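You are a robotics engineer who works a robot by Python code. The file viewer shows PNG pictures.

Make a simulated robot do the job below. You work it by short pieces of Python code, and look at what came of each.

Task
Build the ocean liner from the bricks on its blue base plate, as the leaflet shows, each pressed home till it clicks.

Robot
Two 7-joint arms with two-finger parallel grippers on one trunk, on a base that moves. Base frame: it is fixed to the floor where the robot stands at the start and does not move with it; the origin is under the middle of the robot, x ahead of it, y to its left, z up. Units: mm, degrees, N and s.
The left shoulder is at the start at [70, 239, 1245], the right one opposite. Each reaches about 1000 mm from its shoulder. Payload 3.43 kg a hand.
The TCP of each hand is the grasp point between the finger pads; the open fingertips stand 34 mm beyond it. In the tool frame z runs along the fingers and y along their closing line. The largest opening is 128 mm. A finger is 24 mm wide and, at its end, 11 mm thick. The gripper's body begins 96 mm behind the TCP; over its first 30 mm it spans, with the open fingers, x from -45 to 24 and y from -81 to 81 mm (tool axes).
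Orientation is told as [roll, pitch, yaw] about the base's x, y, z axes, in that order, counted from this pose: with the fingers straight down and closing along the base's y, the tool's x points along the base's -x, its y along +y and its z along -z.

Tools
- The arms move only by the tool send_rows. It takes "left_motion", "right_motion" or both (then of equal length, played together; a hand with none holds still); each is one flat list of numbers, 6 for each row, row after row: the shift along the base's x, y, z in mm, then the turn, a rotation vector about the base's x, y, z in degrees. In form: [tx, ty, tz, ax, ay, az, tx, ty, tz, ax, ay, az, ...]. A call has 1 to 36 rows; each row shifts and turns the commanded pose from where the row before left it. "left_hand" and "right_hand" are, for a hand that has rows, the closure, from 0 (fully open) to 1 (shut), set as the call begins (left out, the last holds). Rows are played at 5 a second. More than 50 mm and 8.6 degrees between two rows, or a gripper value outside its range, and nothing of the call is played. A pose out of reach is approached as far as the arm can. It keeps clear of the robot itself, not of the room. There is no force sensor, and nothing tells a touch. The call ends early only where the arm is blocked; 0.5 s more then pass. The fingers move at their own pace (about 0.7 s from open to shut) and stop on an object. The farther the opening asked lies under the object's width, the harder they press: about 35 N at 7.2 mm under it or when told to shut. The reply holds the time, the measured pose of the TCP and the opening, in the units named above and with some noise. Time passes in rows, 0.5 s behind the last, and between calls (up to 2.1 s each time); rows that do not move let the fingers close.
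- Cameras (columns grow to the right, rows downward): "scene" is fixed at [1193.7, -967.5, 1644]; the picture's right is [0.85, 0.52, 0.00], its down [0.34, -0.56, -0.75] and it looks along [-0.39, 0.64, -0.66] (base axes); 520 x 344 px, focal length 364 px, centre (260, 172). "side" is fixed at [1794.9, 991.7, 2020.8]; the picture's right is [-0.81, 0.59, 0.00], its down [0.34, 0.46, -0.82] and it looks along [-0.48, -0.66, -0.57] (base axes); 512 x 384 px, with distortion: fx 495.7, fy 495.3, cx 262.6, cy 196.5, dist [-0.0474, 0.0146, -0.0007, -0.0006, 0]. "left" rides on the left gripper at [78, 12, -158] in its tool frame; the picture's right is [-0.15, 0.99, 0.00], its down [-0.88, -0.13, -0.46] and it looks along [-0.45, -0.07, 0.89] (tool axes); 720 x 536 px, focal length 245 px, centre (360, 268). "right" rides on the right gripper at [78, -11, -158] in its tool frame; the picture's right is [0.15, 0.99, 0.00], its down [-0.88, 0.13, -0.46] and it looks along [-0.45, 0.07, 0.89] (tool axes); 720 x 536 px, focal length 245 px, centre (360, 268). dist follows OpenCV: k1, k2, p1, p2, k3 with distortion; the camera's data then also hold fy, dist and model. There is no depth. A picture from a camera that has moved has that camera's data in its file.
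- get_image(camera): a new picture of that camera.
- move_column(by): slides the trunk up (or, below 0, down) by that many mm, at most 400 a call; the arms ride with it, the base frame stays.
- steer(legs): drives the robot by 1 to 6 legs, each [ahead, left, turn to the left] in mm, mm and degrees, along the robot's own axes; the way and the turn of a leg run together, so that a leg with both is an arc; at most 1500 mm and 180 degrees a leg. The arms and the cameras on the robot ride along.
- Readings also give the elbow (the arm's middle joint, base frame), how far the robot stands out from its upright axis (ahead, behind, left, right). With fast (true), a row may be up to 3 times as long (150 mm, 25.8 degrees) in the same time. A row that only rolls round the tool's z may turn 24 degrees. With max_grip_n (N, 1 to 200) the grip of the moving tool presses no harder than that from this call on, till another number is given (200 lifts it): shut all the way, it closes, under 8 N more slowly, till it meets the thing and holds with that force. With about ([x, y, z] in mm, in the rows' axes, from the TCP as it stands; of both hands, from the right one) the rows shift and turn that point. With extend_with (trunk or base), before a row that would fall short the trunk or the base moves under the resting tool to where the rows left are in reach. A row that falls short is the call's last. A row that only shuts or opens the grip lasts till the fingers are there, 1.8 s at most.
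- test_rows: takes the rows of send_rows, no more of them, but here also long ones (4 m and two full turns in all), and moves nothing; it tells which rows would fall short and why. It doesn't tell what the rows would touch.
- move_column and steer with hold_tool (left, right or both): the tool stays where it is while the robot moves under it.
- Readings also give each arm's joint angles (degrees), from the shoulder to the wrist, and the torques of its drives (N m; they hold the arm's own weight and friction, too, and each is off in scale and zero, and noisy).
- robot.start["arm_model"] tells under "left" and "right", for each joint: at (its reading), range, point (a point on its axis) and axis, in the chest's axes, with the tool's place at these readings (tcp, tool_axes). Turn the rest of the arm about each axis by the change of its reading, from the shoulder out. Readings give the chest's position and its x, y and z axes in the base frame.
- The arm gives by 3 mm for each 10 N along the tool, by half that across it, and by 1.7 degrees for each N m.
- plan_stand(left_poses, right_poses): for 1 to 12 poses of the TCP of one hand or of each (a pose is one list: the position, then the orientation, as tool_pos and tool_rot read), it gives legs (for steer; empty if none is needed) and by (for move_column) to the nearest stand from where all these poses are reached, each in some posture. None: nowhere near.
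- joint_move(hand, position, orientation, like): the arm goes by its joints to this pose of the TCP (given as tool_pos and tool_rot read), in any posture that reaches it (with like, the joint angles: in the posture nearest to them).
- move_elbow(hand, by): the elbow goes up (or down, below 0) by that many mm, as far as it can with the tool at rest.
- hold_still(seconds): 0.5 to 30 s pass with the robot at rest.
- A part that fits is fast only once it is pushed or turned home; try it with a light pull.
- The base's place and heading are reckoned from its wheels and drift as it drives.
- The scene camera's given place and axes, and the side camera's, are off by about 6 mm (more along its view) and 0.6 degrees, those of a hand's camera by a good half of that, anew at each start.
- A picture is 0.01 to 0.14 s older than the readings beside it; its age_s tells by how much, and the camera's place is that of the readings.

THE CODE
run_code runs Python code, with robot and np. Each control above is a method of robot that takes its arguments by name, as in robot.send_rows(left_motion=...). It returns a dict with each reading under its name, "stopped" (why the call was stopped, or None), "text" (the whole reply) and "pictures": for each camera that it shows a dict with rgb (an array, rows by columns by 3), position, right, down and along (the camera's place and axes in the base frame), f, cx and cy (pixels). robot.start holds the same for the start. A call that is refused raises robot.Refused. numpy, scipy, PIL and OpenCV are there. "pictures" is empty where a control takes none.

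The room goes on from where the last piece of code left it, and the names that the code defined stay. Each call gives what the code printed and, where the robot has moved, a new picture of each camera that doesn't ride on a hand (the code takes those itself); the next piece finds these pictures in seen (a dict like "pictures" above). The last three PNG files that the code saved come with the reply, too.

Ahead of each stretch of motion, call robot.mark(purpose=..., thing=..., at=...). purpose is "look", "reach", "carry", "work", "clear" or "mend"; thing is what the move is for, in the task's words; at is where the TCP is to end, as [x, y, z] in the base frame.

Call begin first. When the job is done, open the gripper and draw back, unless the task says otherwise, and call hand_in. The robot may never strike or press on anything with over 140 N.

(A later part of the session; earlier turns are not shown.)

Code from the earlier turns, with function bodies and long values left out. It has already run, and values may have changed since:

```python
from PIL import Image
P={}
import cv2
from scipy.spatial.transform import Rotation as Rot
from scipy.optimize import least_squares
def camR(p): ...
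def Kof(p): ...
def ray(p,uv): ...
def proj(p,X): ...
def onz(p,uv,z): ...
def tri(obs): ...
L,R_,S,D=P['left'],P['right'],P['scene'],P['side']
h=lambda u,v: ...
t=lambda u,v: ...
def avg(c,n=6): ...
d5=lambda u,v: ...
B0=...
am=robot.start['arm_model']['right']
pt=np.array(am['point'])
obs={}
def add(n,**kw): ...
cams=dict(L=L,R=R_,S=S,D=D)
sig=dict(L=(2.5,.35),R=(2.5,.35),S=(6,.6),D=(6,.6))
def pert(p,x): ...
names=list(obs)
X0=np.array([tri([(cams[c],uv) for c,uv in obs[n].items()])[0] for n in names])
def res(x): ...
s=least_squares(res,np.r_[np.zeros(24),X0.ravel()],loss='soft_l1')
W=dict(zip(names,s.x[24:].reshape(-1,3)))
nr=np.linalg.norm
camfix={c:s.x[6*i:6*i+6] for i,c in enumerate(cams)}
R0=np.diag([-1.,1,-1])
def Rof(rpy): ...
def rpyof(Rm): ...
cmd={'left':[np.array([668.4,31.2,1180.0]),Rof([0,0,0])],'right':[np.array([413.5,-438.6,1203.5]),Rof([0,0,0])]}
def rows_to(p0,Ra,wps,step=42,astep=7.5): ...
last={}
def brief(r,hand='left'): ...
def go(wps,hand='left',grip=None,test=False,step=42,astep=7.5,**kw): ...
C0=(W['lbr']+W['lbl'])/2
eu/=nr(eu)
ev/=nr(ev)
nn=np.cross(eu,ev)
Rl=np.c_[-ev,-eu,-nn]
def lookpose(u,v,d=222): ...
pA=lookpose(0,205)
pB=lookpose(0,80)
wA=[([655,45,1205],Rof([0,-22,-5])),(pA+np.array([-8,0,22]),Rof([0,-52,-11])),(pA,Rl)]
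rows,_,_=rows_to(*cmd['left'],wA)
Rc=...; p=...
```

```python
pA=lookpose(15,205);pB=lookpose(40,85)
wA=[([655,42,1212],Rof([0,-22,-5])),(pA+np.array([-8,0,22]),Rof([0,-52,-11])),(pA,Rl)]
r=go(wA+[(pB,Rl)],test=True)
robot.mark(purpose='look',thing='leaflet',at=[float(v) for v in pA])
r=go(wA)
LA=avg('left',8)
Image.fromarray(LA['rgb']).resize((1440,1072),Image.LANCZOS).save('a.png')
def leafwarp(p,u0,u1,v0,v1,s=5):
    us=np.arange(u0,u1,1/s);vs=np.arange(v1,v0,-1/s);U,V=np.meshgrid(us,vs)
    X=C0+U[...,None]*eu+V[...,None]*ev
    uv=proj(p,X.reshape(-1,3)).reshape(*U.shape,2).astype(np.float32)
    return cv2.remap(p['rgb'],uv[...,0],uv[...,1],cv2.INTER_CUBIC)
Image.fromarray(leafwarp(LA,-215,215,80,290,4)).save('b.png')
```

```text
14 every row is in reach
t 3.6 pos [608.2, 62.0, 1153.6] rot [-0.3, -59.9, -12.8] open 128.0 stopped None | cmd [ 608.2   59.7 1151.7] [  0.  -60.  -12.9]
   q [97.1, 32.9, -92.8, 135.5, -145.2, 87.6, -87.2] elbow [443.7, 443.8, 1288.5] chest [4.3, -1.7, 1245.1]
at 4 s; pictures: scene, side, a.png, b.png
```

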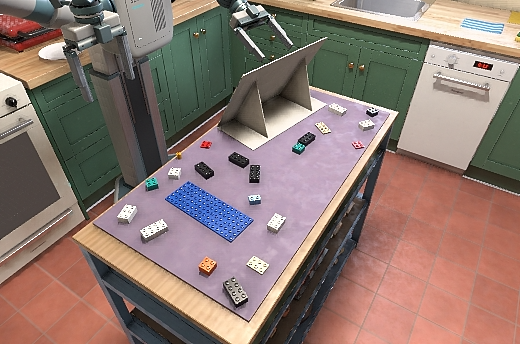

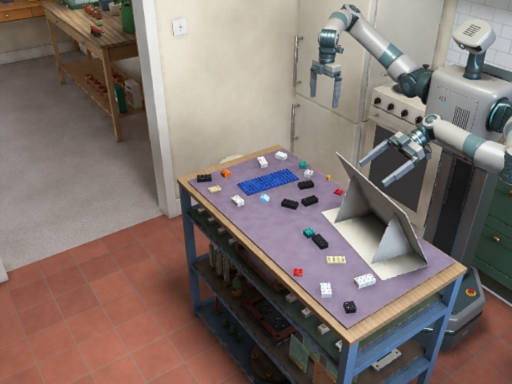

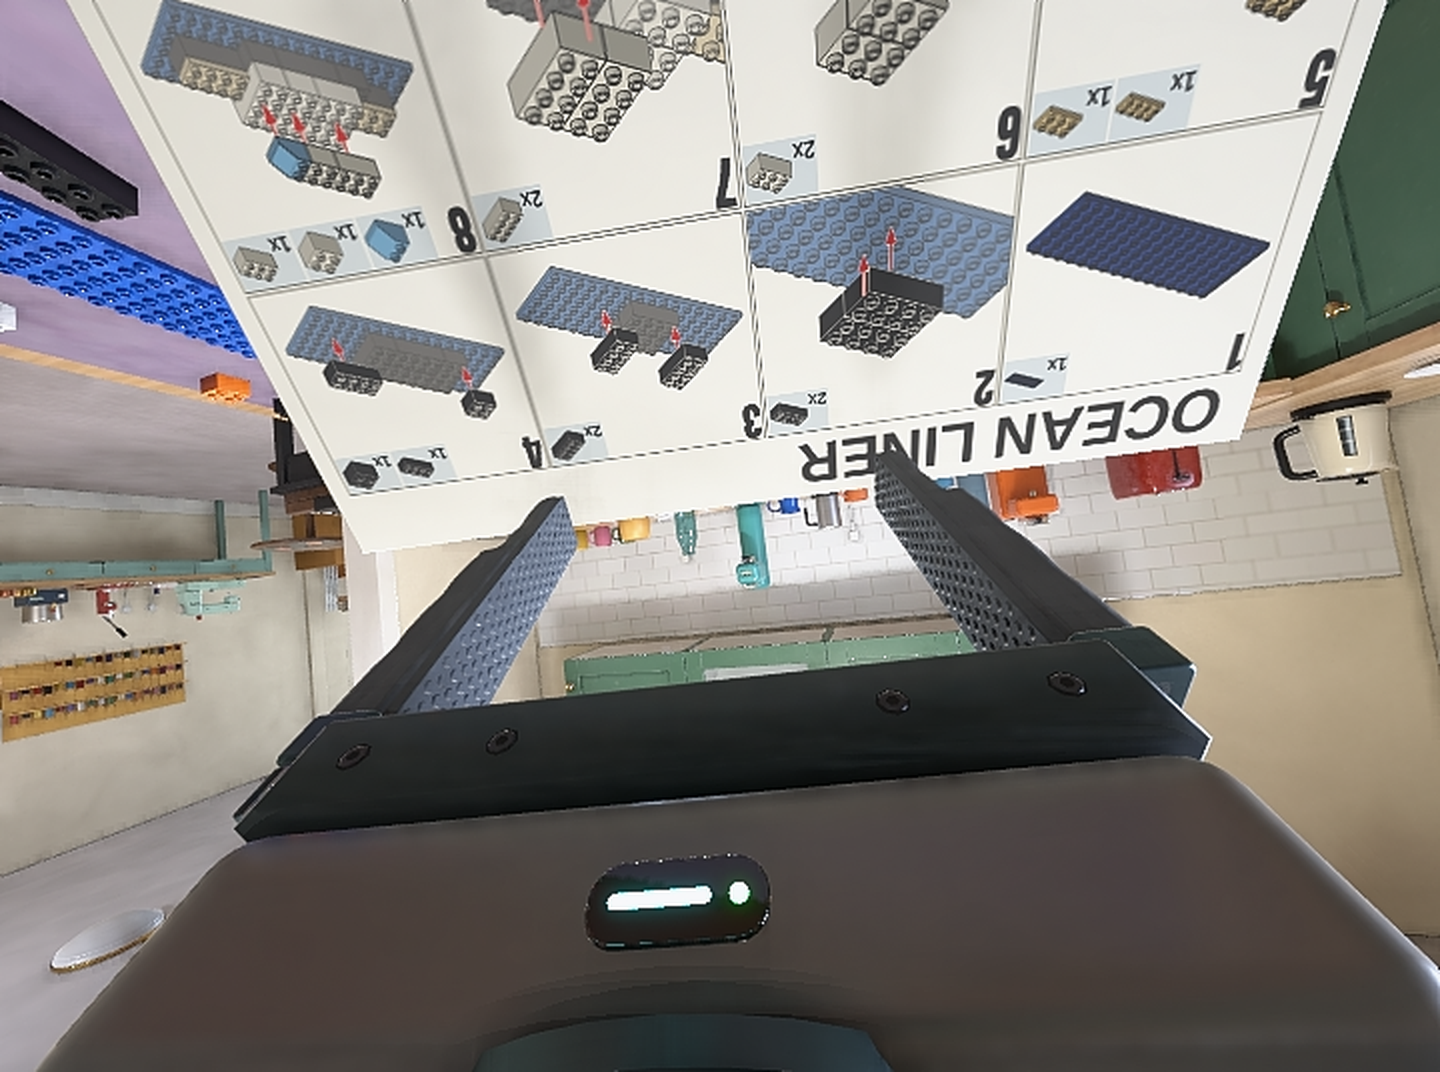

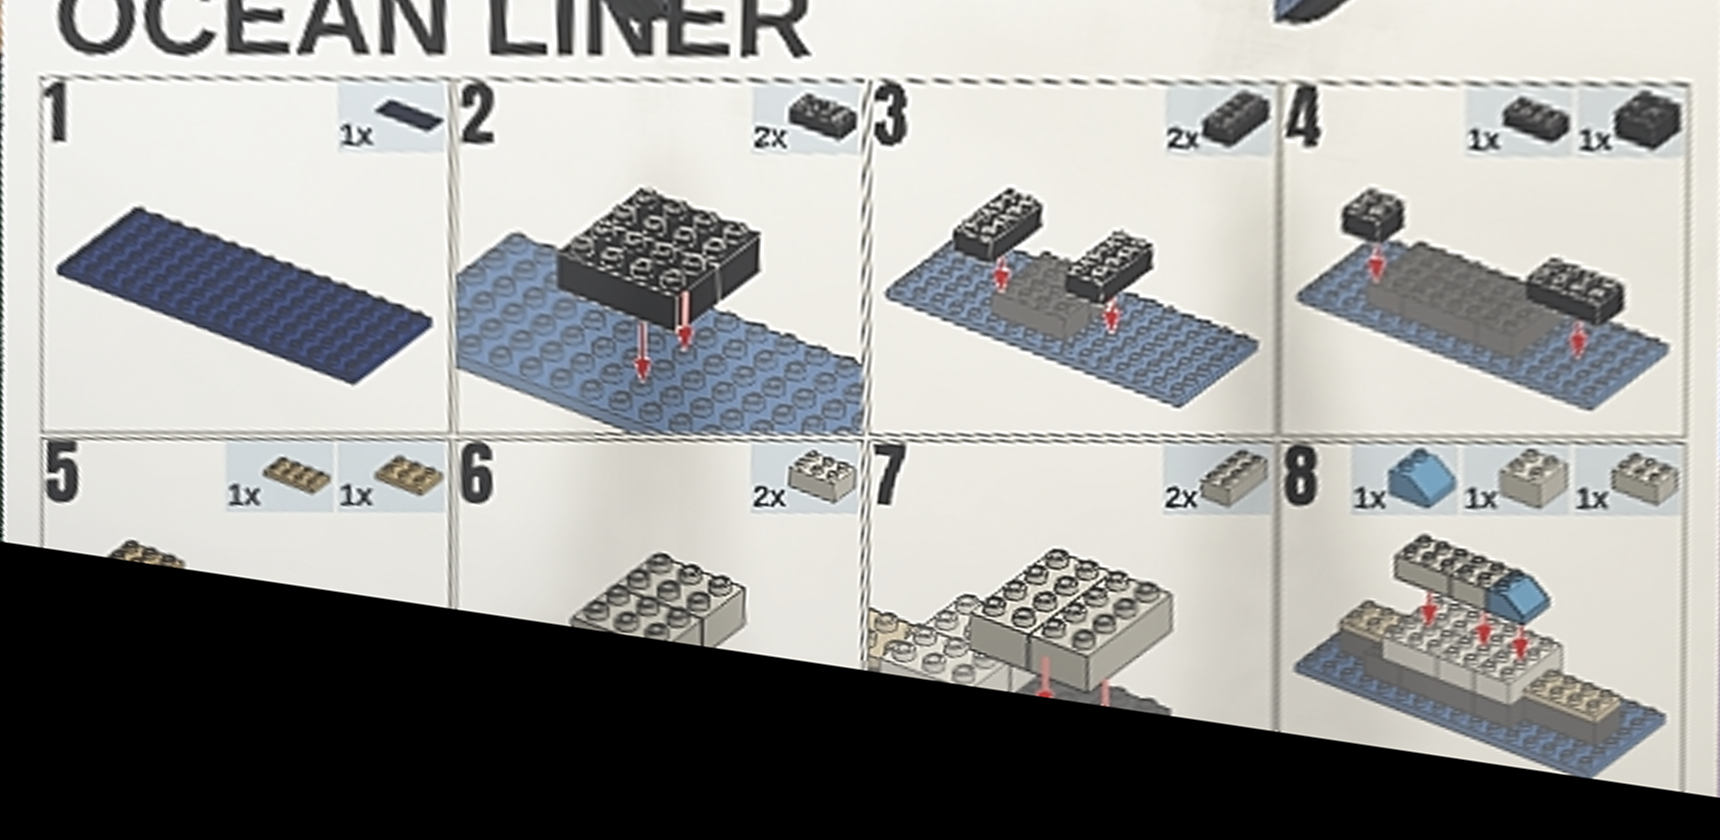

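```python
pB=lookpose(40,68)
r=go([(pB,Rl)],test=True)
if 'every row' not in r['text']:
    pB=lookpose(55,75); r=go([(pB,Rl)],test=True)
assert 'every row' in r['text']
robot.mark(purpose='look',thing='leaflet',at=[float(v) for v in pB])
r=go([(pB,Rl)])
LB=avg('left',8)
Image.fromarray(leafwarp(LB,-215,5,0,185,7)).save('a.png')
Image.fromarray(leafwarp(LB,-5,215,0,185,7)).save('b.png')
```

```text
4 every row is in reach
t 5.1 pos [534.2, 53.4, 1034.8] rot [-0.2, -59.9, -12.7] open 128.0 stopped None | cmd [ 535.8   50.6 1033.1] [  0.  -60.  -12.9]
   q [89.5, 26.1, -110.6, 144.1, -164.4, 98.3, -71.1] elbow [465.9, 403.3, 1232.7] chest [3.0, -1.1, 1244.6]
at 5 s; pictures: scene, side, a.png, b.png
```

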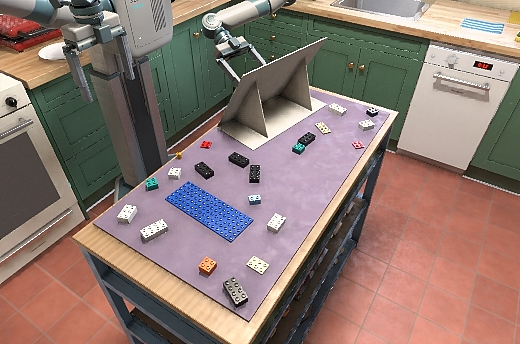

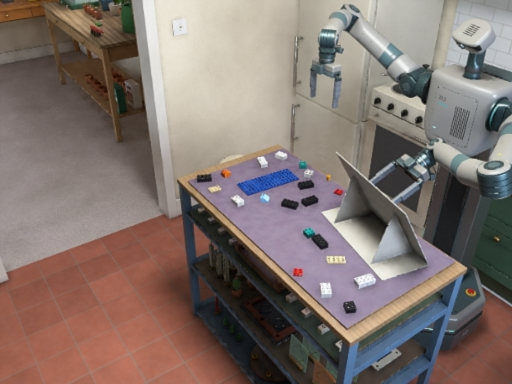

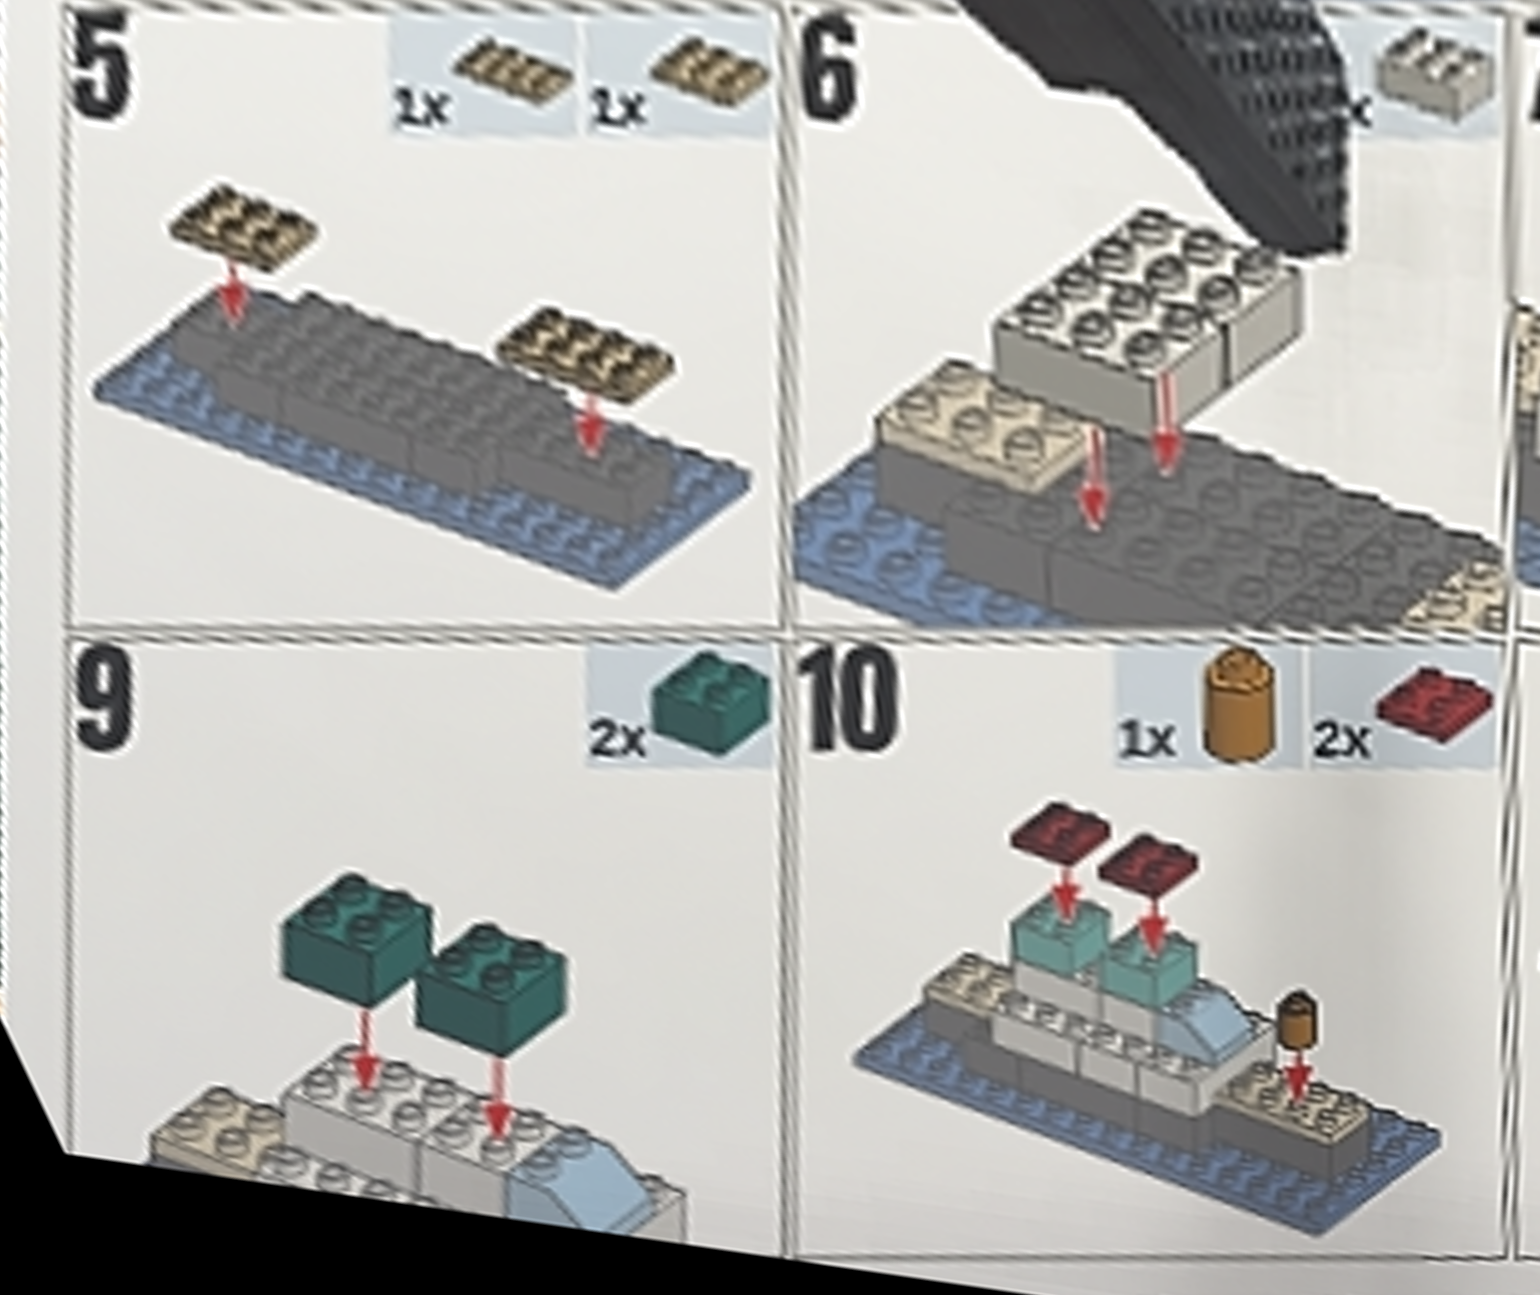

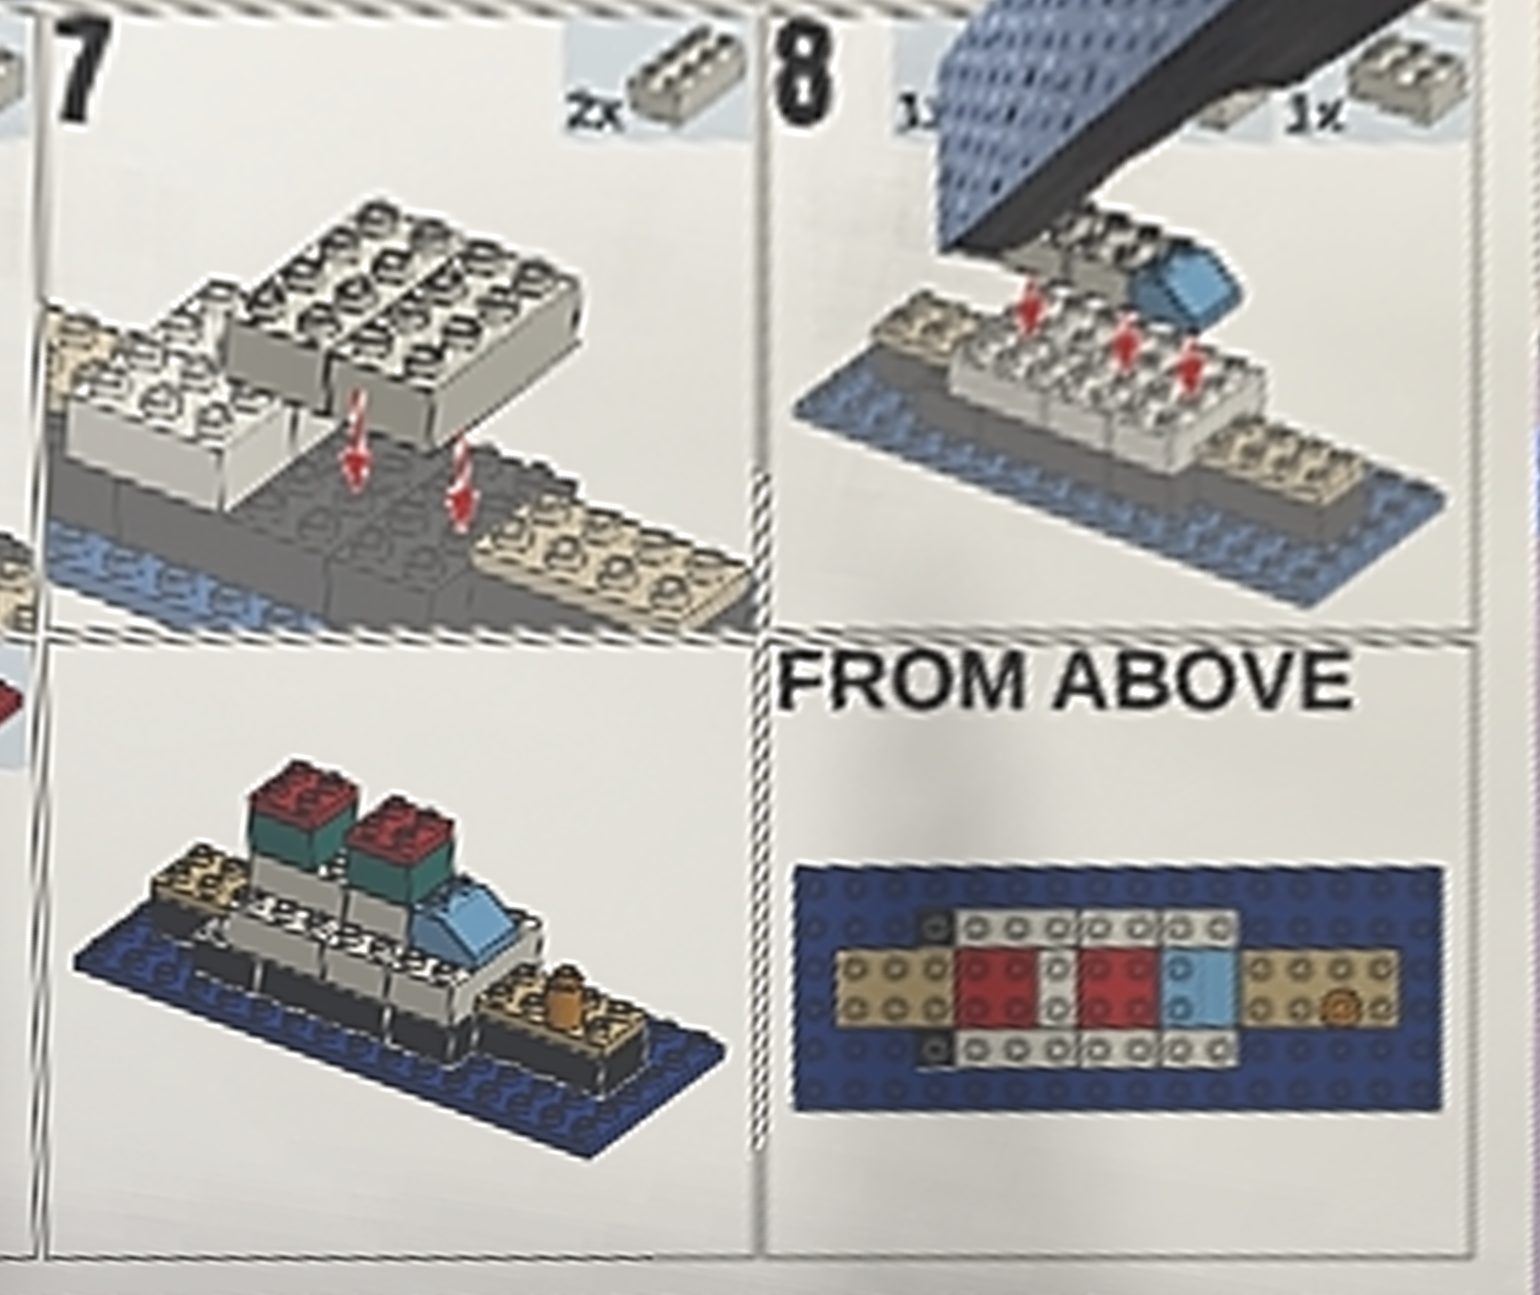

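```python
import pickle
rs=[robot.get_image(camera='left') for _ in range(16)]
print(rs[0].keys())
A=np.array([r['left_tool_pos']+r['left_tool_rot']+list(r['pictures']['left']['position'])+[r['left_opening']] for r in rs]); print(A.mean(0),A.std(0))
A=np.array([r['left_joint angles']+r['left_joint torques'] for r in rs]); print(A.mean(0),A.std(0))
print([r['time_s'] for r in rs]); print(rs[-1]['text'])
for r in rs[:3]:
    p=r['pictures']['left']; Rt=Rof(r['left_tool_rot']); print(Rt.T@(p['position']-r['left_tool_pos']), np.array2string((camR(p)@Rt).ravel(),precision=4))
print(np.std([r['pictures']['left']['rgb'].astype(float) for r in rs],0).mean())
Rc_=pert(R_,camfix['R'])
pts=[h(*v) for v in[(866,5),(846,50),(817,150),(815,195),(862,280),(880,290),(990,302),(1005,296),(1112,222),(1170,85),(1168,45)]]
print(onz(Rc_,pts,180)[:,:2].round(0).tolist())
Image.fromarray(R_['rgb'][0:260,280:620]).resize((1360,1040),Image.LANCZOS).save('a.png')
```

```text
dict_keys(['stopped', 'text', 'taken', 'pictures'])
Traceback (most recent call last):
  File "code8", line 5, in <module>
    A=np.array([r['left_tool_pos']+r['left_tool_rot']+list(r['pictures']['left']['position'])+[r['left_opening']] for r in rs]); print(A.mean(0),A.std(0))
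                ~^^^^^^^^^^^^^^^^^
KeyError: 'left_tool_pos'
at 5 s; pictures: none, as the robot has not moved
```

```python
print(rs[-1]['text'],rs[-1]['taken'])
A=np.array([list(r['pictures']['left']['position'])+list(np.degrees(r['pictures']['left']['along'])) for r in rs]); print(A.mean(0),A.std(0)); print(A[:4])
r=last['r']; print(r['text']); print(r['pictures'].keys())
p=rs[-1]['pictures']['left']; Rt=Rof(r['left_tool_rot']); print(Rt.T@(p['position']-r['left_tool_pos']), np.array2string((camR(p)@Rt).ravel(),precision=4))
r=robot.start; p=P['left']; Rt=Rof(r['left_tool_rot']); print(Rt.T@(p['position']-r['left_tool_pos']), np.array2string((camR(p)@Rt).ravel(),precision=4))
print(np.std([r['pictures']['left']['rgb'].astype(float) for r in rs],0).mean())
Rc_=pert(R_,camfix['R'])
pts=[h(*v) for v in[(866,5),(846,50),(817,150),(815,195),(862,280),(880,290),(990,302),(1005,296),(1112,222),(1170,85),(1168,45)]]
print(onz(Rc_,pts,180)[:,:2].round(0).tolist())
Image.fromarray(R_['rgb'][0:260,280:620]).resize((1360,1040),Image.LANCZOS).save('a.png')
```

```text
taken 
[ 366.6   103.   1045.9    54.79  -16.48   -3.07] [0. 0. 0. 0. 0. 0.]
[[ 366.6   103.   1045.9    54.79  -16.48   -3.07]
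 [ 366.6   103.   1045.9    54.79  -16.48   -3.07]
 [ 366.6   103.   1045.9    54.79  -16.48   -3.07]
 [ 366.6   103.   1045.9    54.79  -16.48   -3.07]]
time_s: 5.1
left_tool_pos: [534.2, 53.4, 1034.8]
left_tool_rot: [-0.2, -59.9, -12.7]
left_opening: 128.0
left_joint angles: [89.5, 26.1, -110.6, 144.1, -164.4, 98.3, -71.1]
left_joint torques: [20.3, 1.27, 6.53, 2.28, -1.05, 0.37, -0.19]
left_elbow: [465.9, 403.3, 1232.7]
right_tool_pos: [413.5, -438.5, 1203.3]
right_tool_rot: [0.1, 0.1, 0.0]
right_opening: 128.2
right_joint angles: [-6.4, 116.6, 20.7, 121.4, -60.7, 87.0, -143.0]
right_joint torques: [10.0, 17.99, 9.53, -4.84, 0.14, -0.06, 0.02]
right_elbow: [124.0, -618.1, 1446.4]
left joints allow a turn about the tool's z of: [140.0, -240.0]
trunk travel left (down, up): [-725.0, 215.0]
robot x, y, heading: [1.0, 3.7, 0.1]
stands out: [586.0, 299.0, 480.0, 707.0]
chest position: [3.0, -1.1, 1244.6]
chest axes: [[1.0, 0.0, -0.003], [0.0, 1.0, 0.0014], [0.003, -0.0014, 1.0]]
dict_keys([])
[  77.86   10.99 -156.49] [-0.1451  0.9894  0.0008 -0.8796 -0.1286 -0.4581 -0.4531 -0.0672  0.8888]
[  77.08   12.68 -158.44] [-0.1451  0.9894  0.0001 -0.8796 -0.1289 -0.458  -0.4532 -0.0666  0.8889]
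6.200215687874618
[[-136.0, -265.0], [-74.0, -284.0], [75.0, -301.0], [146.0, -288.0], [278.0, -154.0], [291.0, -110.0], [278.0, 134.0], [262.0, 161.0], [101.0, 322.0], [-115.0, 320.0], [-165.0, 285.0]]
at 5 s; pictures: a.png
```

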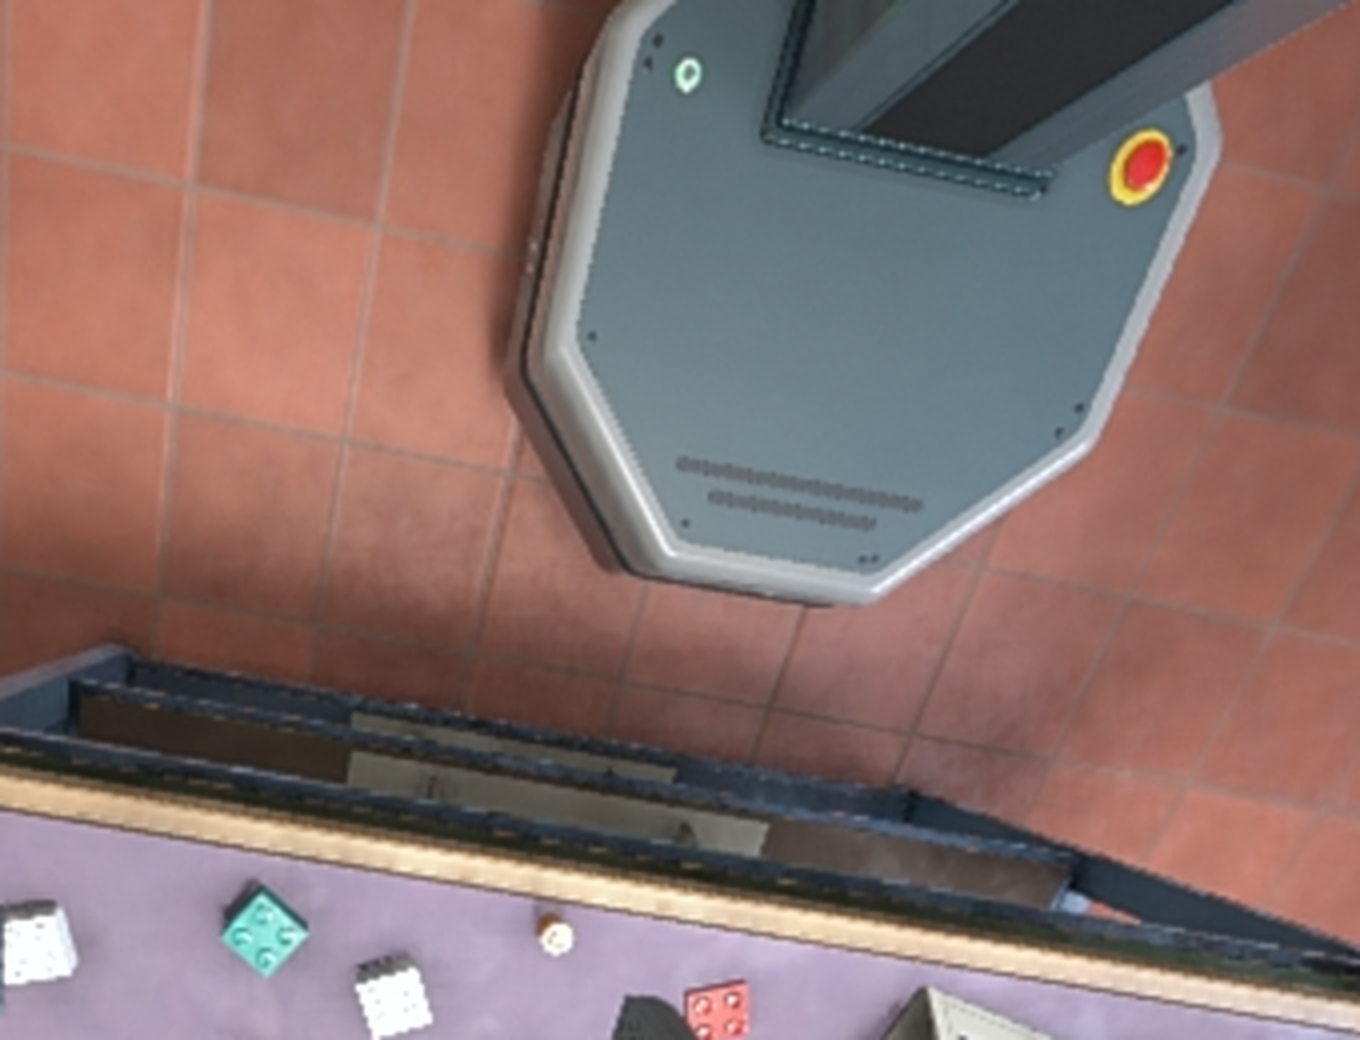

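```python
AM=robot.start['arm_model']['left']
def fk(q):
    Rm=np.eye(3);tt=np.zeros(3);pts=[]
    for i in range(7):
        a=np.array(AM['axis'][i]);a=a/nr(a);p=np.array(AM['point'][i])
        pts.append(Rm@p+tt)
        Ri=Rot.from_rotvec(a*np.radians(q[i]-AM['at'][i])).as_matrix()
        tt=tt+Rm@(p-Ri@p);Rm=Rm@Ri
    return Rm@np.array(AM['tcp'])+tt,Rm@np.array(AM['tool_axes']).T,np.array(pts)
r=last['r'];p,Rm,pts=fk(r['left_joint angles']);Ca=np.array(r['chest axes']).T
print(Ca@p+r['chest position'],rpyof(Ca@Rm),Ca@pts[3]+r['chest position'])
lo,hi=np.array(AM['range']).T
def Rz(a): return Rot.from_euler('z',a,degrees=True).as_matrix()
def ik(pos,Rt,stand,q0,ew=0.02,ez=400):
    Rb=Rz(stand[2]);o=np.array([stand[0],stand[1],stand[3]])
    pc=Rb.T@(np.array(pos)-o);Rc=Rb.T@Rt
    def f(q):
        p,Rm,pts=fk(q)
        return np.r_[p-pc,Rot.from_matrix(Rm@Rc.T).as_rotvec(degrees=True)*5,ew*(pts[3][2]-ez),0.02*(q-(lo+hi)/2)/(hi-lo)*100]
    s=least_squares(f,np.clip(q0,lo+1,hi-1),bounds=(lo,hi))
    p,Rm,pts=fk(s.x)
    return s.x,nr(p-pc),pts@Rb.T+o
stand=[126,-275,-45,1320]
q0=np.array([100,40,-60,90,-60,80,-60.])
for n in list(B0)+['pc1','pc3']:
    X=W[n].copy();X[2]=908
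    q,e,pts=ik(X,Rof([0,0,-20]),stand,q0,ew=0.005)
    seg=np.r_[np.linspace(pts[1],pts[3],30),np.linspace(pts[3],pts[5],30)]
    top=np.linspace(W['ltr'],W['ltl'],60)
    print(n,q.round(0),round(e,1),pts[3].round(0),'d',round(nr(pts[5]-pts[1])),'leaf',round(nr(seg[:,None]-top[None],axis=2).min()))
print('bin',onz(Rc_,[h(385,190)],20),onz(Rc_,[h(262,150)],600),'wall',onz(Rc_,[h(290,372),h(215,10)],0))
Sc_=pert(S,camfix['S'])
print('stove',onz(Sc_,[t(0,850),t(262,640),t(690,320),t(1190,455)],0))
```

```text
[ 529.75   55.29 1035.21] [ -0.47 -60.15 -12.54] [ 466.48  401.37 1230.24]
k24a [ 103.   50. -147.  137. -122.   53.  -62.] 0.0 [ 770. -130. 1359.] d 352 leaf 150
k24b [ 107.   76. -147.  134. -117.   59.  -92.] 0.0 [ 720.   56. 1329.] d 370 leaf 72
k24c [ 110.   71. -147.  120. -105.   54. -104.] 0.0 [ 737.   19. 1348.] d 446 leaf 136
k24d [ -27.  116.  -41.  107.  -70.   19. -156.] 0.0 [ 692.   59. 1458.] d 512 leaf 133
k24e [  84.   13. -138.   24.  -45.   67. -151.] 0.1 [ 690. -395. 1254.] d 762 leaf 232
k22 [  71.  103. -113.   72.  -90.   47. -172.] 53.5 [ 597.  196. 1329.] d 658 leaf 96
tan23 [  95.   25. -147.   53.  -46.   53. -145.] 0.0 [ 741. -312. 1328.] d 715 leaf 227
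tan24 [  26.  107.  -80.   96.  -74.   37. -172.] 0.0 [ 614.  171. 1406.] d 563 leaf 108
w23a [ 108.    4. -147.  110.  -87.   33.  -60.] 0.0 [ 646. -436. 1427.] d 499 leaf 310
w23b [ 103.   44. -147.   80.  -67.   46. -133.] 0.0 [ 770. -171. 1367.] d 629 leaf 220
w23c [  85.   99. -118.   74.  -90.   57. -172.] 34.7 [ 615.  182. 1308.] d 653 leaf 110
w24a [ 106.   13. -147.   99.  -76.   37.  -85.] 0.0 [ 692. -384. 1410.] d 551 leaf 288
w24b [  69.  113. -112.   90.  -90.   48. -172.] 24.1 [ 537.  231. 1357.] d 590 leaf 61
w22 [ 102.   30. -147.  138. -125.   50.  -39.] 0.0 [ 750. -277. 1376.] d 345 leaf 229
slope [ 108.   54. -147.  105.  -90.   47. -110.] 0.0 [ 766. -100. 1375.] d 524 leaf 217
teal_a [ 105.   15. -147.  131. -118.   41.  -34.] 0.0 [ 698. -376. 1407.] d 386 leaf 284
teal_b [ -39.  121.  -29.  110.  -75.   17. -143.] 0.0 [ 716.    8. 1463.] d 497 leaf 148
red_a [  93.   67. -147.  144. -132.   58.  -68.] 41.4 [ 748.   -9. 1302.] d 311 leaf 46
red_b [ 119.   93. -147.   73.  -86.   62. -172.] 13.3 [ 655.  144. 1295.] d 657 leaf 128
yel [  95.   35. -147.  144. -132.   56.  -36.] 26.2 [ 762. -246. 1327.] d 311 leaf 180
orange [  99.   19. -147.   67.  -52.   47. -127.] 0.0 [ 719. -354. 1357.] d 677 leaf 256
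pc1 [ 106.   21. -147.  122. -105.   39.  -55.] 0.0 [ 722. -331. 1410.] d 436 leaf 273
pc3 [ 105.   44. -147.   91.  -76.   44. -119.] 0.0 [ 768. -176. 1379.] d 584 leaf 227
bin [[  253.91 -1231.2     20.  ]] [[  269.23 -1039.12   600.  ]] wall [[  704.72 -1558.14     0.  ]
 [   -7.11 -1534.39     0.  ]]
stove [[-432.6  -796.53    0.  ]
 [-444.88 -253.19    0.  ]
 [-407.52 1185.75    0.  ]
 [ 970.68 1319.5     0.  ]]
at 5 s; pictures: none, as the robot has not moved
```

```python
AM=robot.start['arm_model']['right']; lo,hi=np.array(AM['range']).T
top=np.linspace(W['ltr'],W['ltl'],60); edge=np.r_[top,np.linspace(W['ltr'],W['lbr'],40)]
q0=np.array([80,50,110,90,80,80,0.])
for stand,ns in [([110,-150,20,1320],['k24a','k24b','k24c','k24e','k24d','tan23','tan24','w23a','w24a','yel','red_a','teal_a','pc1','pc3']),([135,-30,45,1320],['k22','w23c','w24b','red_b','tan24','tan23','w23b','w24a','pc1','pc3'])]:
  for n in ns:
    X=W[n].copy();X[2]=908
    q,e,pts=ik(X,Rof([0,0,30]),stand,q0,ew=0.005,ez=0)
    seg=np.r_[np.linspace(pts[1],pts[3],30),np.linspace(pts[3],pts[5],30)]
    print(n,q.round(0),round(e,1),pts[3].round(0),'d',round(nr(pts[5]-pts[1])),'leaf',round(nr(seg[:,None]-edge[None],axis=2).min()))
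def ortho(p,x0,x1,y0,y1,z,s):
    # picture: up=+x, left=+y
    xs=np.arange(x1,x0,-1/s);ys=np.arange(y1,y0,-1/s);Y,X=np.meshgrid(ys,xs)
    uv=proj(p,np.c_[X.ravel(),Y.ravel(),np.full(X.size,z)]).reshape(*X.shape,2).astype(np.float32)
    return cv2.remap(p['rgb'],uv[...,0],uv[...,1],cv2.INTER_CUBIC)
Sa=pert(avg('scene',8),camfix['S']);Da=pert(avg('side',8),camfix['D'])
Image.fromarray(np.r_[ortho(Sa,450,1020,-700,380,887,1.3),ortho(Da,450,1020,-700,380,887,1.3)]).save('a.png')
```

```text
k24a [101. -23. 140. 131. 116.  50.  57.] 0.0 [ 578.  -75. 1373.] d 386 leaf 141
k24b [106. -23. 147. 115.  96.  42.  83.] 21.0 [ 570.  -74. 1408.] d 474 leaf 105
k24c [102. -23. 139. 104.  88.  45.  95.] 0.0 [ 577.  -75. 1382.] d 529 leaf 121
k24e [ 87.  27. 130.  42.  62.  64. 107.] 0.0 [ 673. -430. 1280.] d 739 leaf 321
k24d [ 94. -23. 147.  53.  48.  57. 157.] 32.2 [ 579.  -71. 1324.] d 715 leaf 116
tan23 [ 90.  17. 130.  53.  63.  60. 108.] 0.0 [ 682. -352. 1301.] d 716 leaf 275
tan24 [ 87. -23. 147.  29.  40.  65. 172.] 18.9 [ 576.  -72. 1271.] d 757 leaf 87
w23a [ 96.  17. 128. 129. 113.  56.  19.] 0.0 [ 682. -354. 1344.] d 399 leaf 301
w24a [ 96.  12. 126. 113. 100.  54.  43.] 0.0 [ 680. -320. 1348.] d 481 leaf 283
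yel [ 98. -23. 147. 144. 131.  56.  40.] 17.5 [ 578.  -71. 1349.] d 311 leaf 154
red_a [102. -23. 147. 138. 120.  58.  51.] 66.0 [ 575.  -73. 1380.] d 347 leaf 148
teal_a [ 96.   2. 138. 142. 128.  58.  18.] 0.0 [ 666. -237. 1342.] d 322 leaf 223
pc1 [ 96.  -1. 132. 131. 115.  55.  34.] 0.0 [ 662. -223. 1348.] d 387 leaf 223
pc3 [ 95.  -4. 128.  85.  79.  53.  94.] 0.0 [ 656. -202. 1341.] d 613 leaf 210
k22 [ 82.  -3. 118.  28.  68.  70. 172.] 0.0 [ 653.  143. 1247.] d 758 leaf 90
w23c [ 90.  -4. 128.  54.  65.  60. 152.] 0.0 [ 652.  153. 1300.] d 713 leaf 125
w24b [ 94. -22. 129.  79.  77.  55. 144.] 0.0 [ 537.  235. 1333.] d 634 leaf 66
red_b [ 92.   2. 128.  67.  70.  56. 133.] 0.0 [ 680.  123. 1321.] d 676 leaf 155
tan24 [ 96. -17. 129.  97.  88.  53. 118.] 0.0 [ 572.  215. 1348.] d 559 leaf 88
tan23 [ 92.  60. 129.  55.  62.  58.  89.] 0.0 [ 757. -286. 1310.] d 709 leaf 208
w23b [ 96.  40. 124.  82.  78.  54.  79.] 0.0 [ 778. -140. 1337.] d 624 leaf 200
w24a [105.  66. 113. 100.  89.  53.  31.] 0.0 [ 736. -336. 1348.] d 548 leaf 244
pc1 [101.  58. 119. 123. 107.  55.  10.] 0.0 [ 759. -279. 1344.] d 433 leaf 225
pc3 [ 97.  40. 122.  93.  85.  53.  65.] 0.0 [ 778. -143. 1344.] d 579 leaf 204
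at 5 s; pictures: a.png
```

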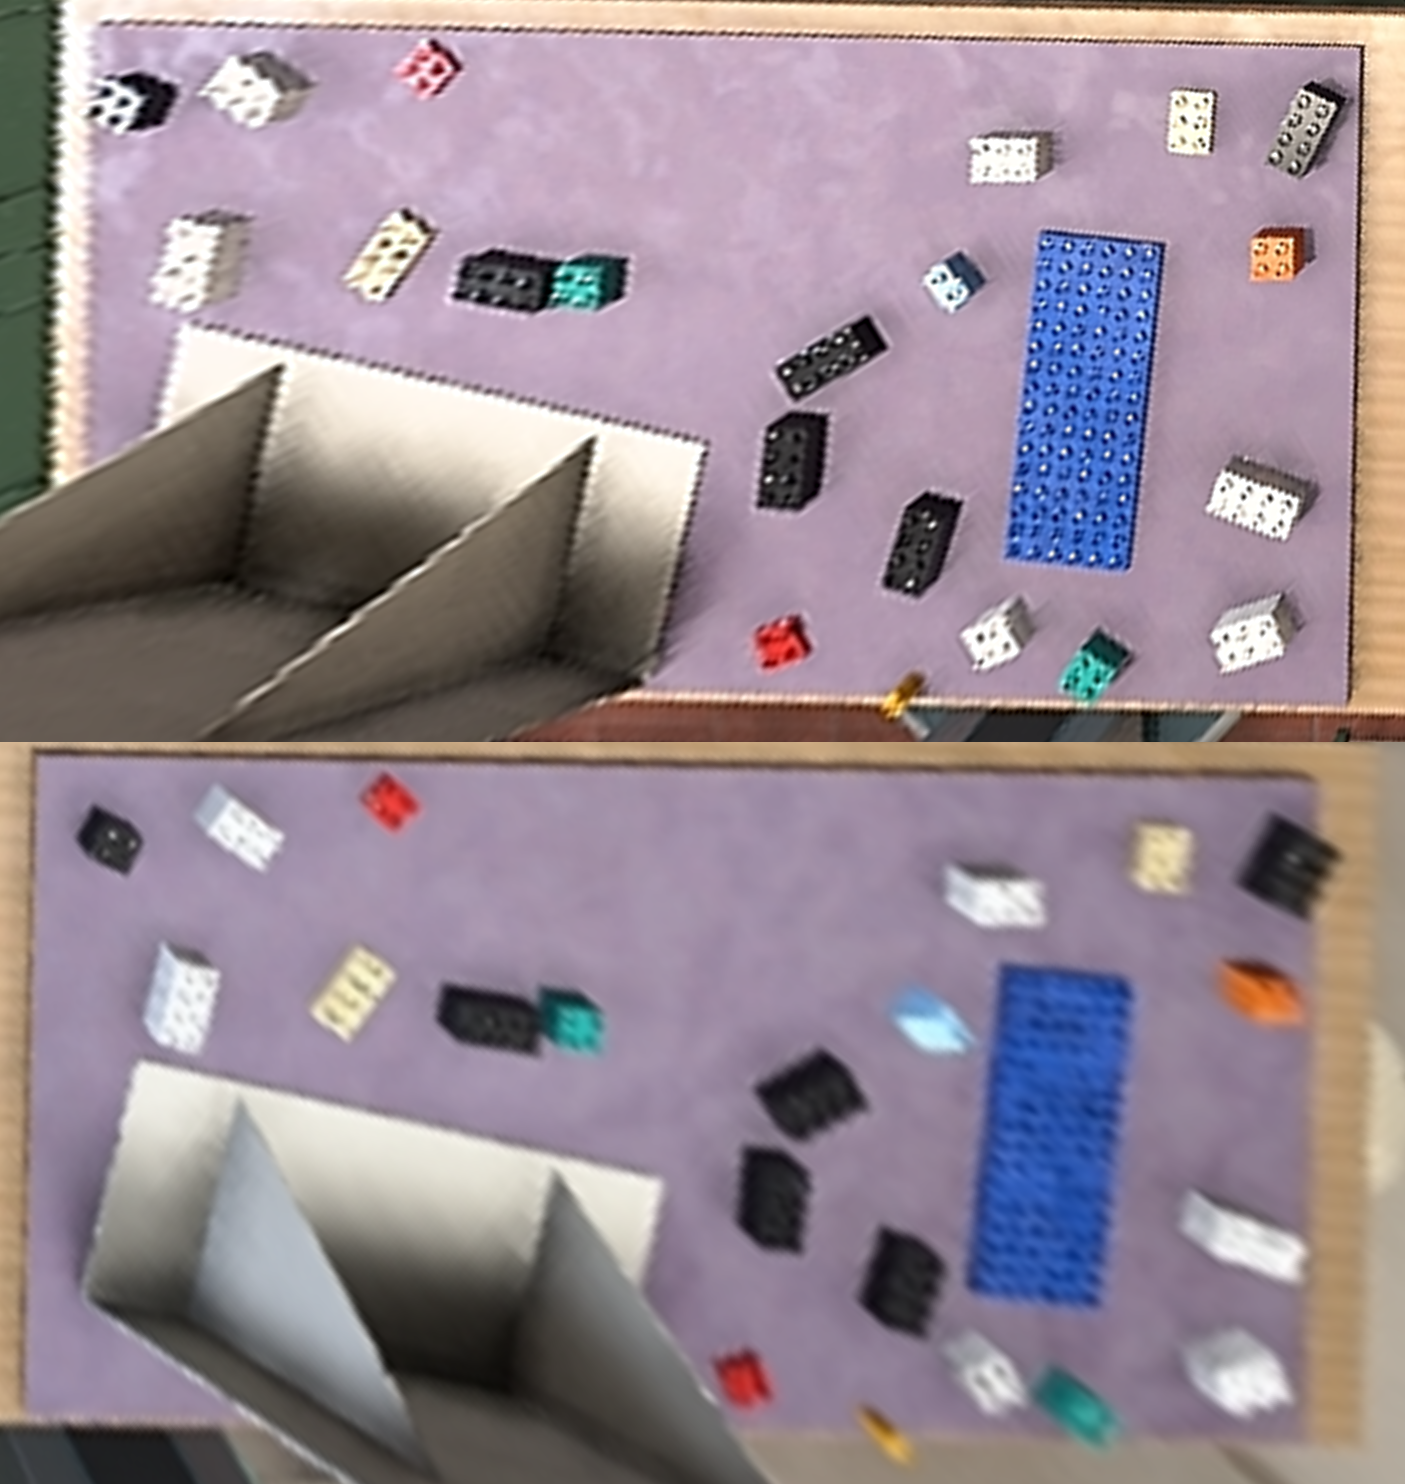

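```python
q0=np.array([80,50,-110,90,-80,80,-60.])
for stand,ns in [([110,-150,20,1320],['k24a','k24b','k24c','k24e','k24d','tan23','tan24','w23a','w24a','yel','red_a','teal_a','pc1','pc3']),([135,-30,45,1320],['k22','w23c','w24b','red_b','tan24','tan23','w23b','w24a','pc1','pc3'])]:
  for n in ns:
    X=W[n].copy();X[2]=908
    q,e,pts=ik(X,Rof([0,0,30]),stand,q0,ew=0.005,ez=0)
    seg=np.r_[np.linspace(pts[1],pts[3],30),np.linspace(pts[3],pts[5],30)]
    print(n,q.round(0),round(e,1),pts[3].round(0),'d',round(nr(pts[5]-pts[1])),'leaf',round(nr(seg[:,None]-edge[None],axis=2).min()))
```

```text
k24a [  75.   66. -106.  131. -115.   72. -120.] 0.0 [ 565. -639. 1260.] d 386 leaf 189
k24b [  86.   48. -115.  117. -106.   67. -118.] 0.0 [ 642. -528. 1285.] d 463 leaf 92
k24c [  85.   50. -111.  104. -100.   66. -134.] 0.0 [ 637. -540. 1284.] d 529 leaf 160
k24e [  94.   65. -129.   73.  -90.   53. -172.] 43.1 [ 574. -636. 1316.] d 657 leaf 450
k24d [  87.   15. -115.   68.  -83.   65. -138.] 0.0 [ 676. -284. 1283.] d 673 leaf 132
tan23 [  86.   61. -115.   71.  -90.   61. -172.] 29.4 [ 596. -608. 1294.] d 663 leaf 425
tan24 [  83.   -2. -114.   40.  -76.   69. -149.] 0.0 [ 633. -162. 1255.] d 743 leaf 97
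w23a [  25.  104.  -74.  129. -114.   45. -153.] 0.0 [ 377. -756. 1390.] d 399 leaf 454
w24a [  17.   95.  -54.  113. -100.   55. -167.] 0.0 [ 413. -749. 1341.] d 481 leaf 449
yel [  97.   49. -147.  144. -131.   57.  -86.] 13.5 [ 638. -542. 1332.] d 311 leaf 208
red_a [  86.   41. -124.  138. -120.   69.  -86.] 0.0 [ 661. -479. 1281.] d 347 leaf 129
teal_a [  15.   90.  -57.  142. -125.   66. -130.] 0.0 [ 422. -745. 1300.] d 322 leaf 343
pc1 [  20.   89.  -54.  131. -115.   66. -143.] 0.0 [ 427. -742. 1295.] d 386 leaf 345
pc3 [  79.   61. -102.   85.  -94.   68. -165.] 0.0 [ 593. -608. 1270.] d 612 leaf 343
k22 [  79.   20. -106.   28.  -77.   72. -157.] 0.0 [ 718.   53. 1239.] d 758 leaf 113
w23c [  83.   37. -110.   54.  -80.   67. -150.] 0.0 [ 767.  -66. 1268.] d 713 leaf 150
w24b [  86.   38. -112.   79.  -88.   65. -123.] 0.0 [ 769.  -67. 1285.] d 633 leaf 102
red_b [  81.   53. -105.   67.  -86.   68. -151.] 0.0 [ 775. -182. 1270.] d 676 leaf 159
tan24 [  82.   56. -107.   97.  -98.   68. -122.] 0.0 [ 773. -208. 1277.] d 559 leaf 131
tan23 [  43.  103.  -94.   83.  -90.   40. -172.] 43.9 [ 617. -484. 1366.] d 619 leaf 306
w23b [  66.  100. -102.   89.  -90.   55. -172.] 15.5 [ 622. -483. 1333.] d 595 leaf 297
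w24a [ -24.  110.  -94.  100. -111.  -30. -143.] 0.0 [ 674. -411. 1431.] d 548 leaf 300
pc1 [  29.  120. -117.  123. -138.    8. -130.] 0.0 [ 547. -498. 1481.] d 432 leaf 334
pc3 [  61.  106. -102.   97.  -90.   50. -172.] 10.2 [ 589. -506. 1358.] d 560 leaf 313
at 5 s; pictures: none, as the robot has not moved
```

```python
wl=[([470,200,1025],Rof([0,-36,-8])),([370,420,1010],Rof([0,0,0]))]
r=go(wl,test=True)
if 'every row' in r['text']:
    robot.mark(purpose='clear',thing='leaflet',at=[370,420,1010])
    r=go(wl); print(r['stands out'])
```

```text
10 left hand would fall short: row 1, 2, 3, 4, 5, 6, 7, 8, 9, 10 (row 1: joint 4, 5 at its end (1 is at the shoulder); short by 39.0 mm and 6.0 degrees; another posture of the arm reaches the last pose; with extend_with the robot looks for a place from which the rows are in reach)
at 5 s; pictures: scene, side
```

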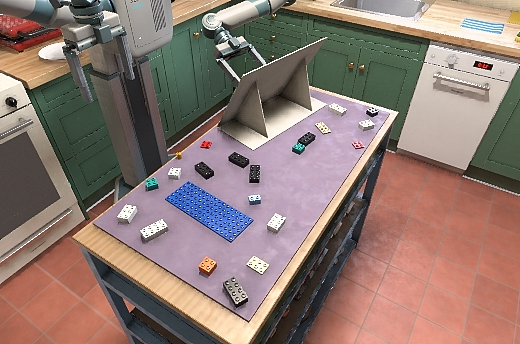

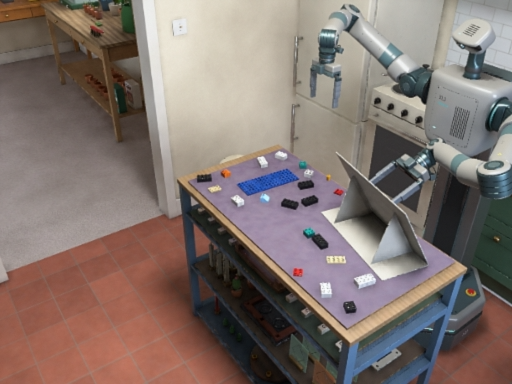

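```python
wl=[([528,130,1025],Rof([0,-32,-9])),([385,420,1015],Rof([0,0,0]))]
rows,_,_=rows_to(*cmd['left'],wl); p,Rc=cmd['left']; dm=[]
for rw in rows:
    p=p+rw[:3];Rc=Rot.from_rotvec(rw[3:],degrees=True).as_matrix()@Rc
    dm.append(round(min((p+Rc@np.array([sx*12,sy*75,34])-C0)@nn for sx in(-1,1) for sy in(-1,1))))
print(dm)
r=go(wl,test=True)
if 'every row' in r['text'] and min(dm)>24:
    robot.mark(purpose='clear',thing='leaflet',at=[385,420,1015])
    r=go(wl); print(r['stands out'])
```

```text
[32, 35, 38, 42, 63, 84, 105, 126, 147, 169, 190, 212]
12 every row is in reach
t 8.9 pos [382.2, 422.6, 1017.4] rot [-0.2, 0.0, 0.1] open 128.0 stopped None | cmd [ 385.  420. 1015.] [0. 0. 0.]
   q [106.1, 84.6, -104.9, 135.4, -88.0, 89.4, -129.2] elbow [142.2, 662.9, 1257.9] chest [1.9, 0.4, 1243.1]
[468.0, 299.0, 738.0, 704.0]
at 9 s; pictures: scene, side
```

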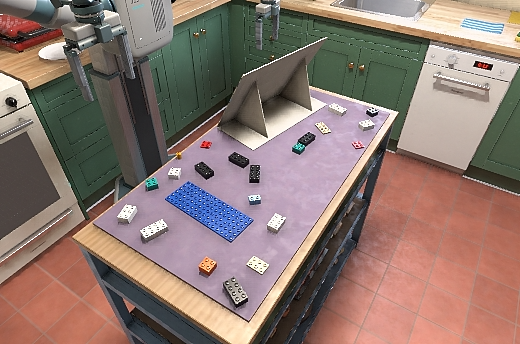

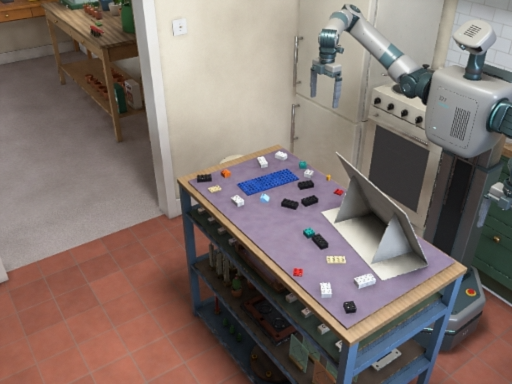

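```python
def leg_to(x,y,hd,cur):
    dth=hd-cur[2]; v=Rz(-(cur[2]+dth/2))@np.array([x-cur[0],y-cur[1],0])
    a=np.radians(dth/2); v=v/(np.sin(a)/a if abs(a)>1e-6 else 1)
    return [float(v[0]),float(v[1]),float(dth)]
cur=last['r']['robot x, y, heading']
lg=leg_to(108,-150,20,cur); print(cur,lg)
robot.mark(purpose='reach',thing='black brick',at=[646,-421,1278])
r=robot.steer(legs=[lg]); print(r['stopped'],r['robot x, y, heading'],r['right_tool_pos'],r['right_tool_rot'])
r=robot.move_column(by=75); last['r']=r; print(r['text'])
R1=avg('right',8); print({k:v for k,v in R1.items() if k!='rgb'})
Image.fromarray(R1['rgb']).resize((1440,1072),Image.LANCZOS).save('a.png')
```

```text
[1.0, 3.7, 0.1] [78.93251126742015, -170.8714668624947, 19.9]
None [107.9, -155.3, 20.4] [648.8, -419.7, 1205.5] [0.0, 0.2, 20.3]
time_s: 12.7
left_tool_pos: [322.1, 375.0, 1092.2]
left_tool_rot: [-0.2, 0.0, 20.3]
left_opening: 128.0
left_joint angles: [106.6, 84.4, -105.5, 135.5, -88.1, 89.4, -129.0]
left_joint torques: [9.63, -4.29, 7.31, 0.09, -0.12, 0.25, -0.2]
left_elbow: [10.2, 516.7, 1329.5]
right_tool_pos: [649.7, -420.9, 1278.8]
right_tool_rot: [0.1, 0.3, 20.3]
right_opening: 128.2
right_joint angles: [-6.4, 116.9, 20.7, 120.9, -60.4, 87.0, -143.4]
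right_joint torques: [11.24, 17.93, 9.29, -4.78, 0.19, -0.02, -0.02]
right_elbow: [440.1, -686.5, 1518.0]
trunk travel left (down, up): [-798.0, 142.0]
robot x, y, heading: [107.8, -155.2, 20.4]
stands out: [469.0, 299.0, 737.0, 704.0]
chest position: [112.3, -151.3, 1316.6]
chest axes: [[0.9379, 0.3469, -0.0022], [-0.3469, 0.9379, 0.0], [0.002, 0.0008, 1.0]]
{'position': array([ 580.5, -458.4, 1436.2]), 'right': array([-0.48,  0.88,  0.  ]), 'down': array([0.78, 0.43, 0.45]), 'along': array([ 0.4 ,  0.22, -0.89]), 'f': 244.8, 'cx': 360.0, 'cy': 268.0, 'age_s': 0.112}
at 13 s; pictures: scene, side, a.png
```

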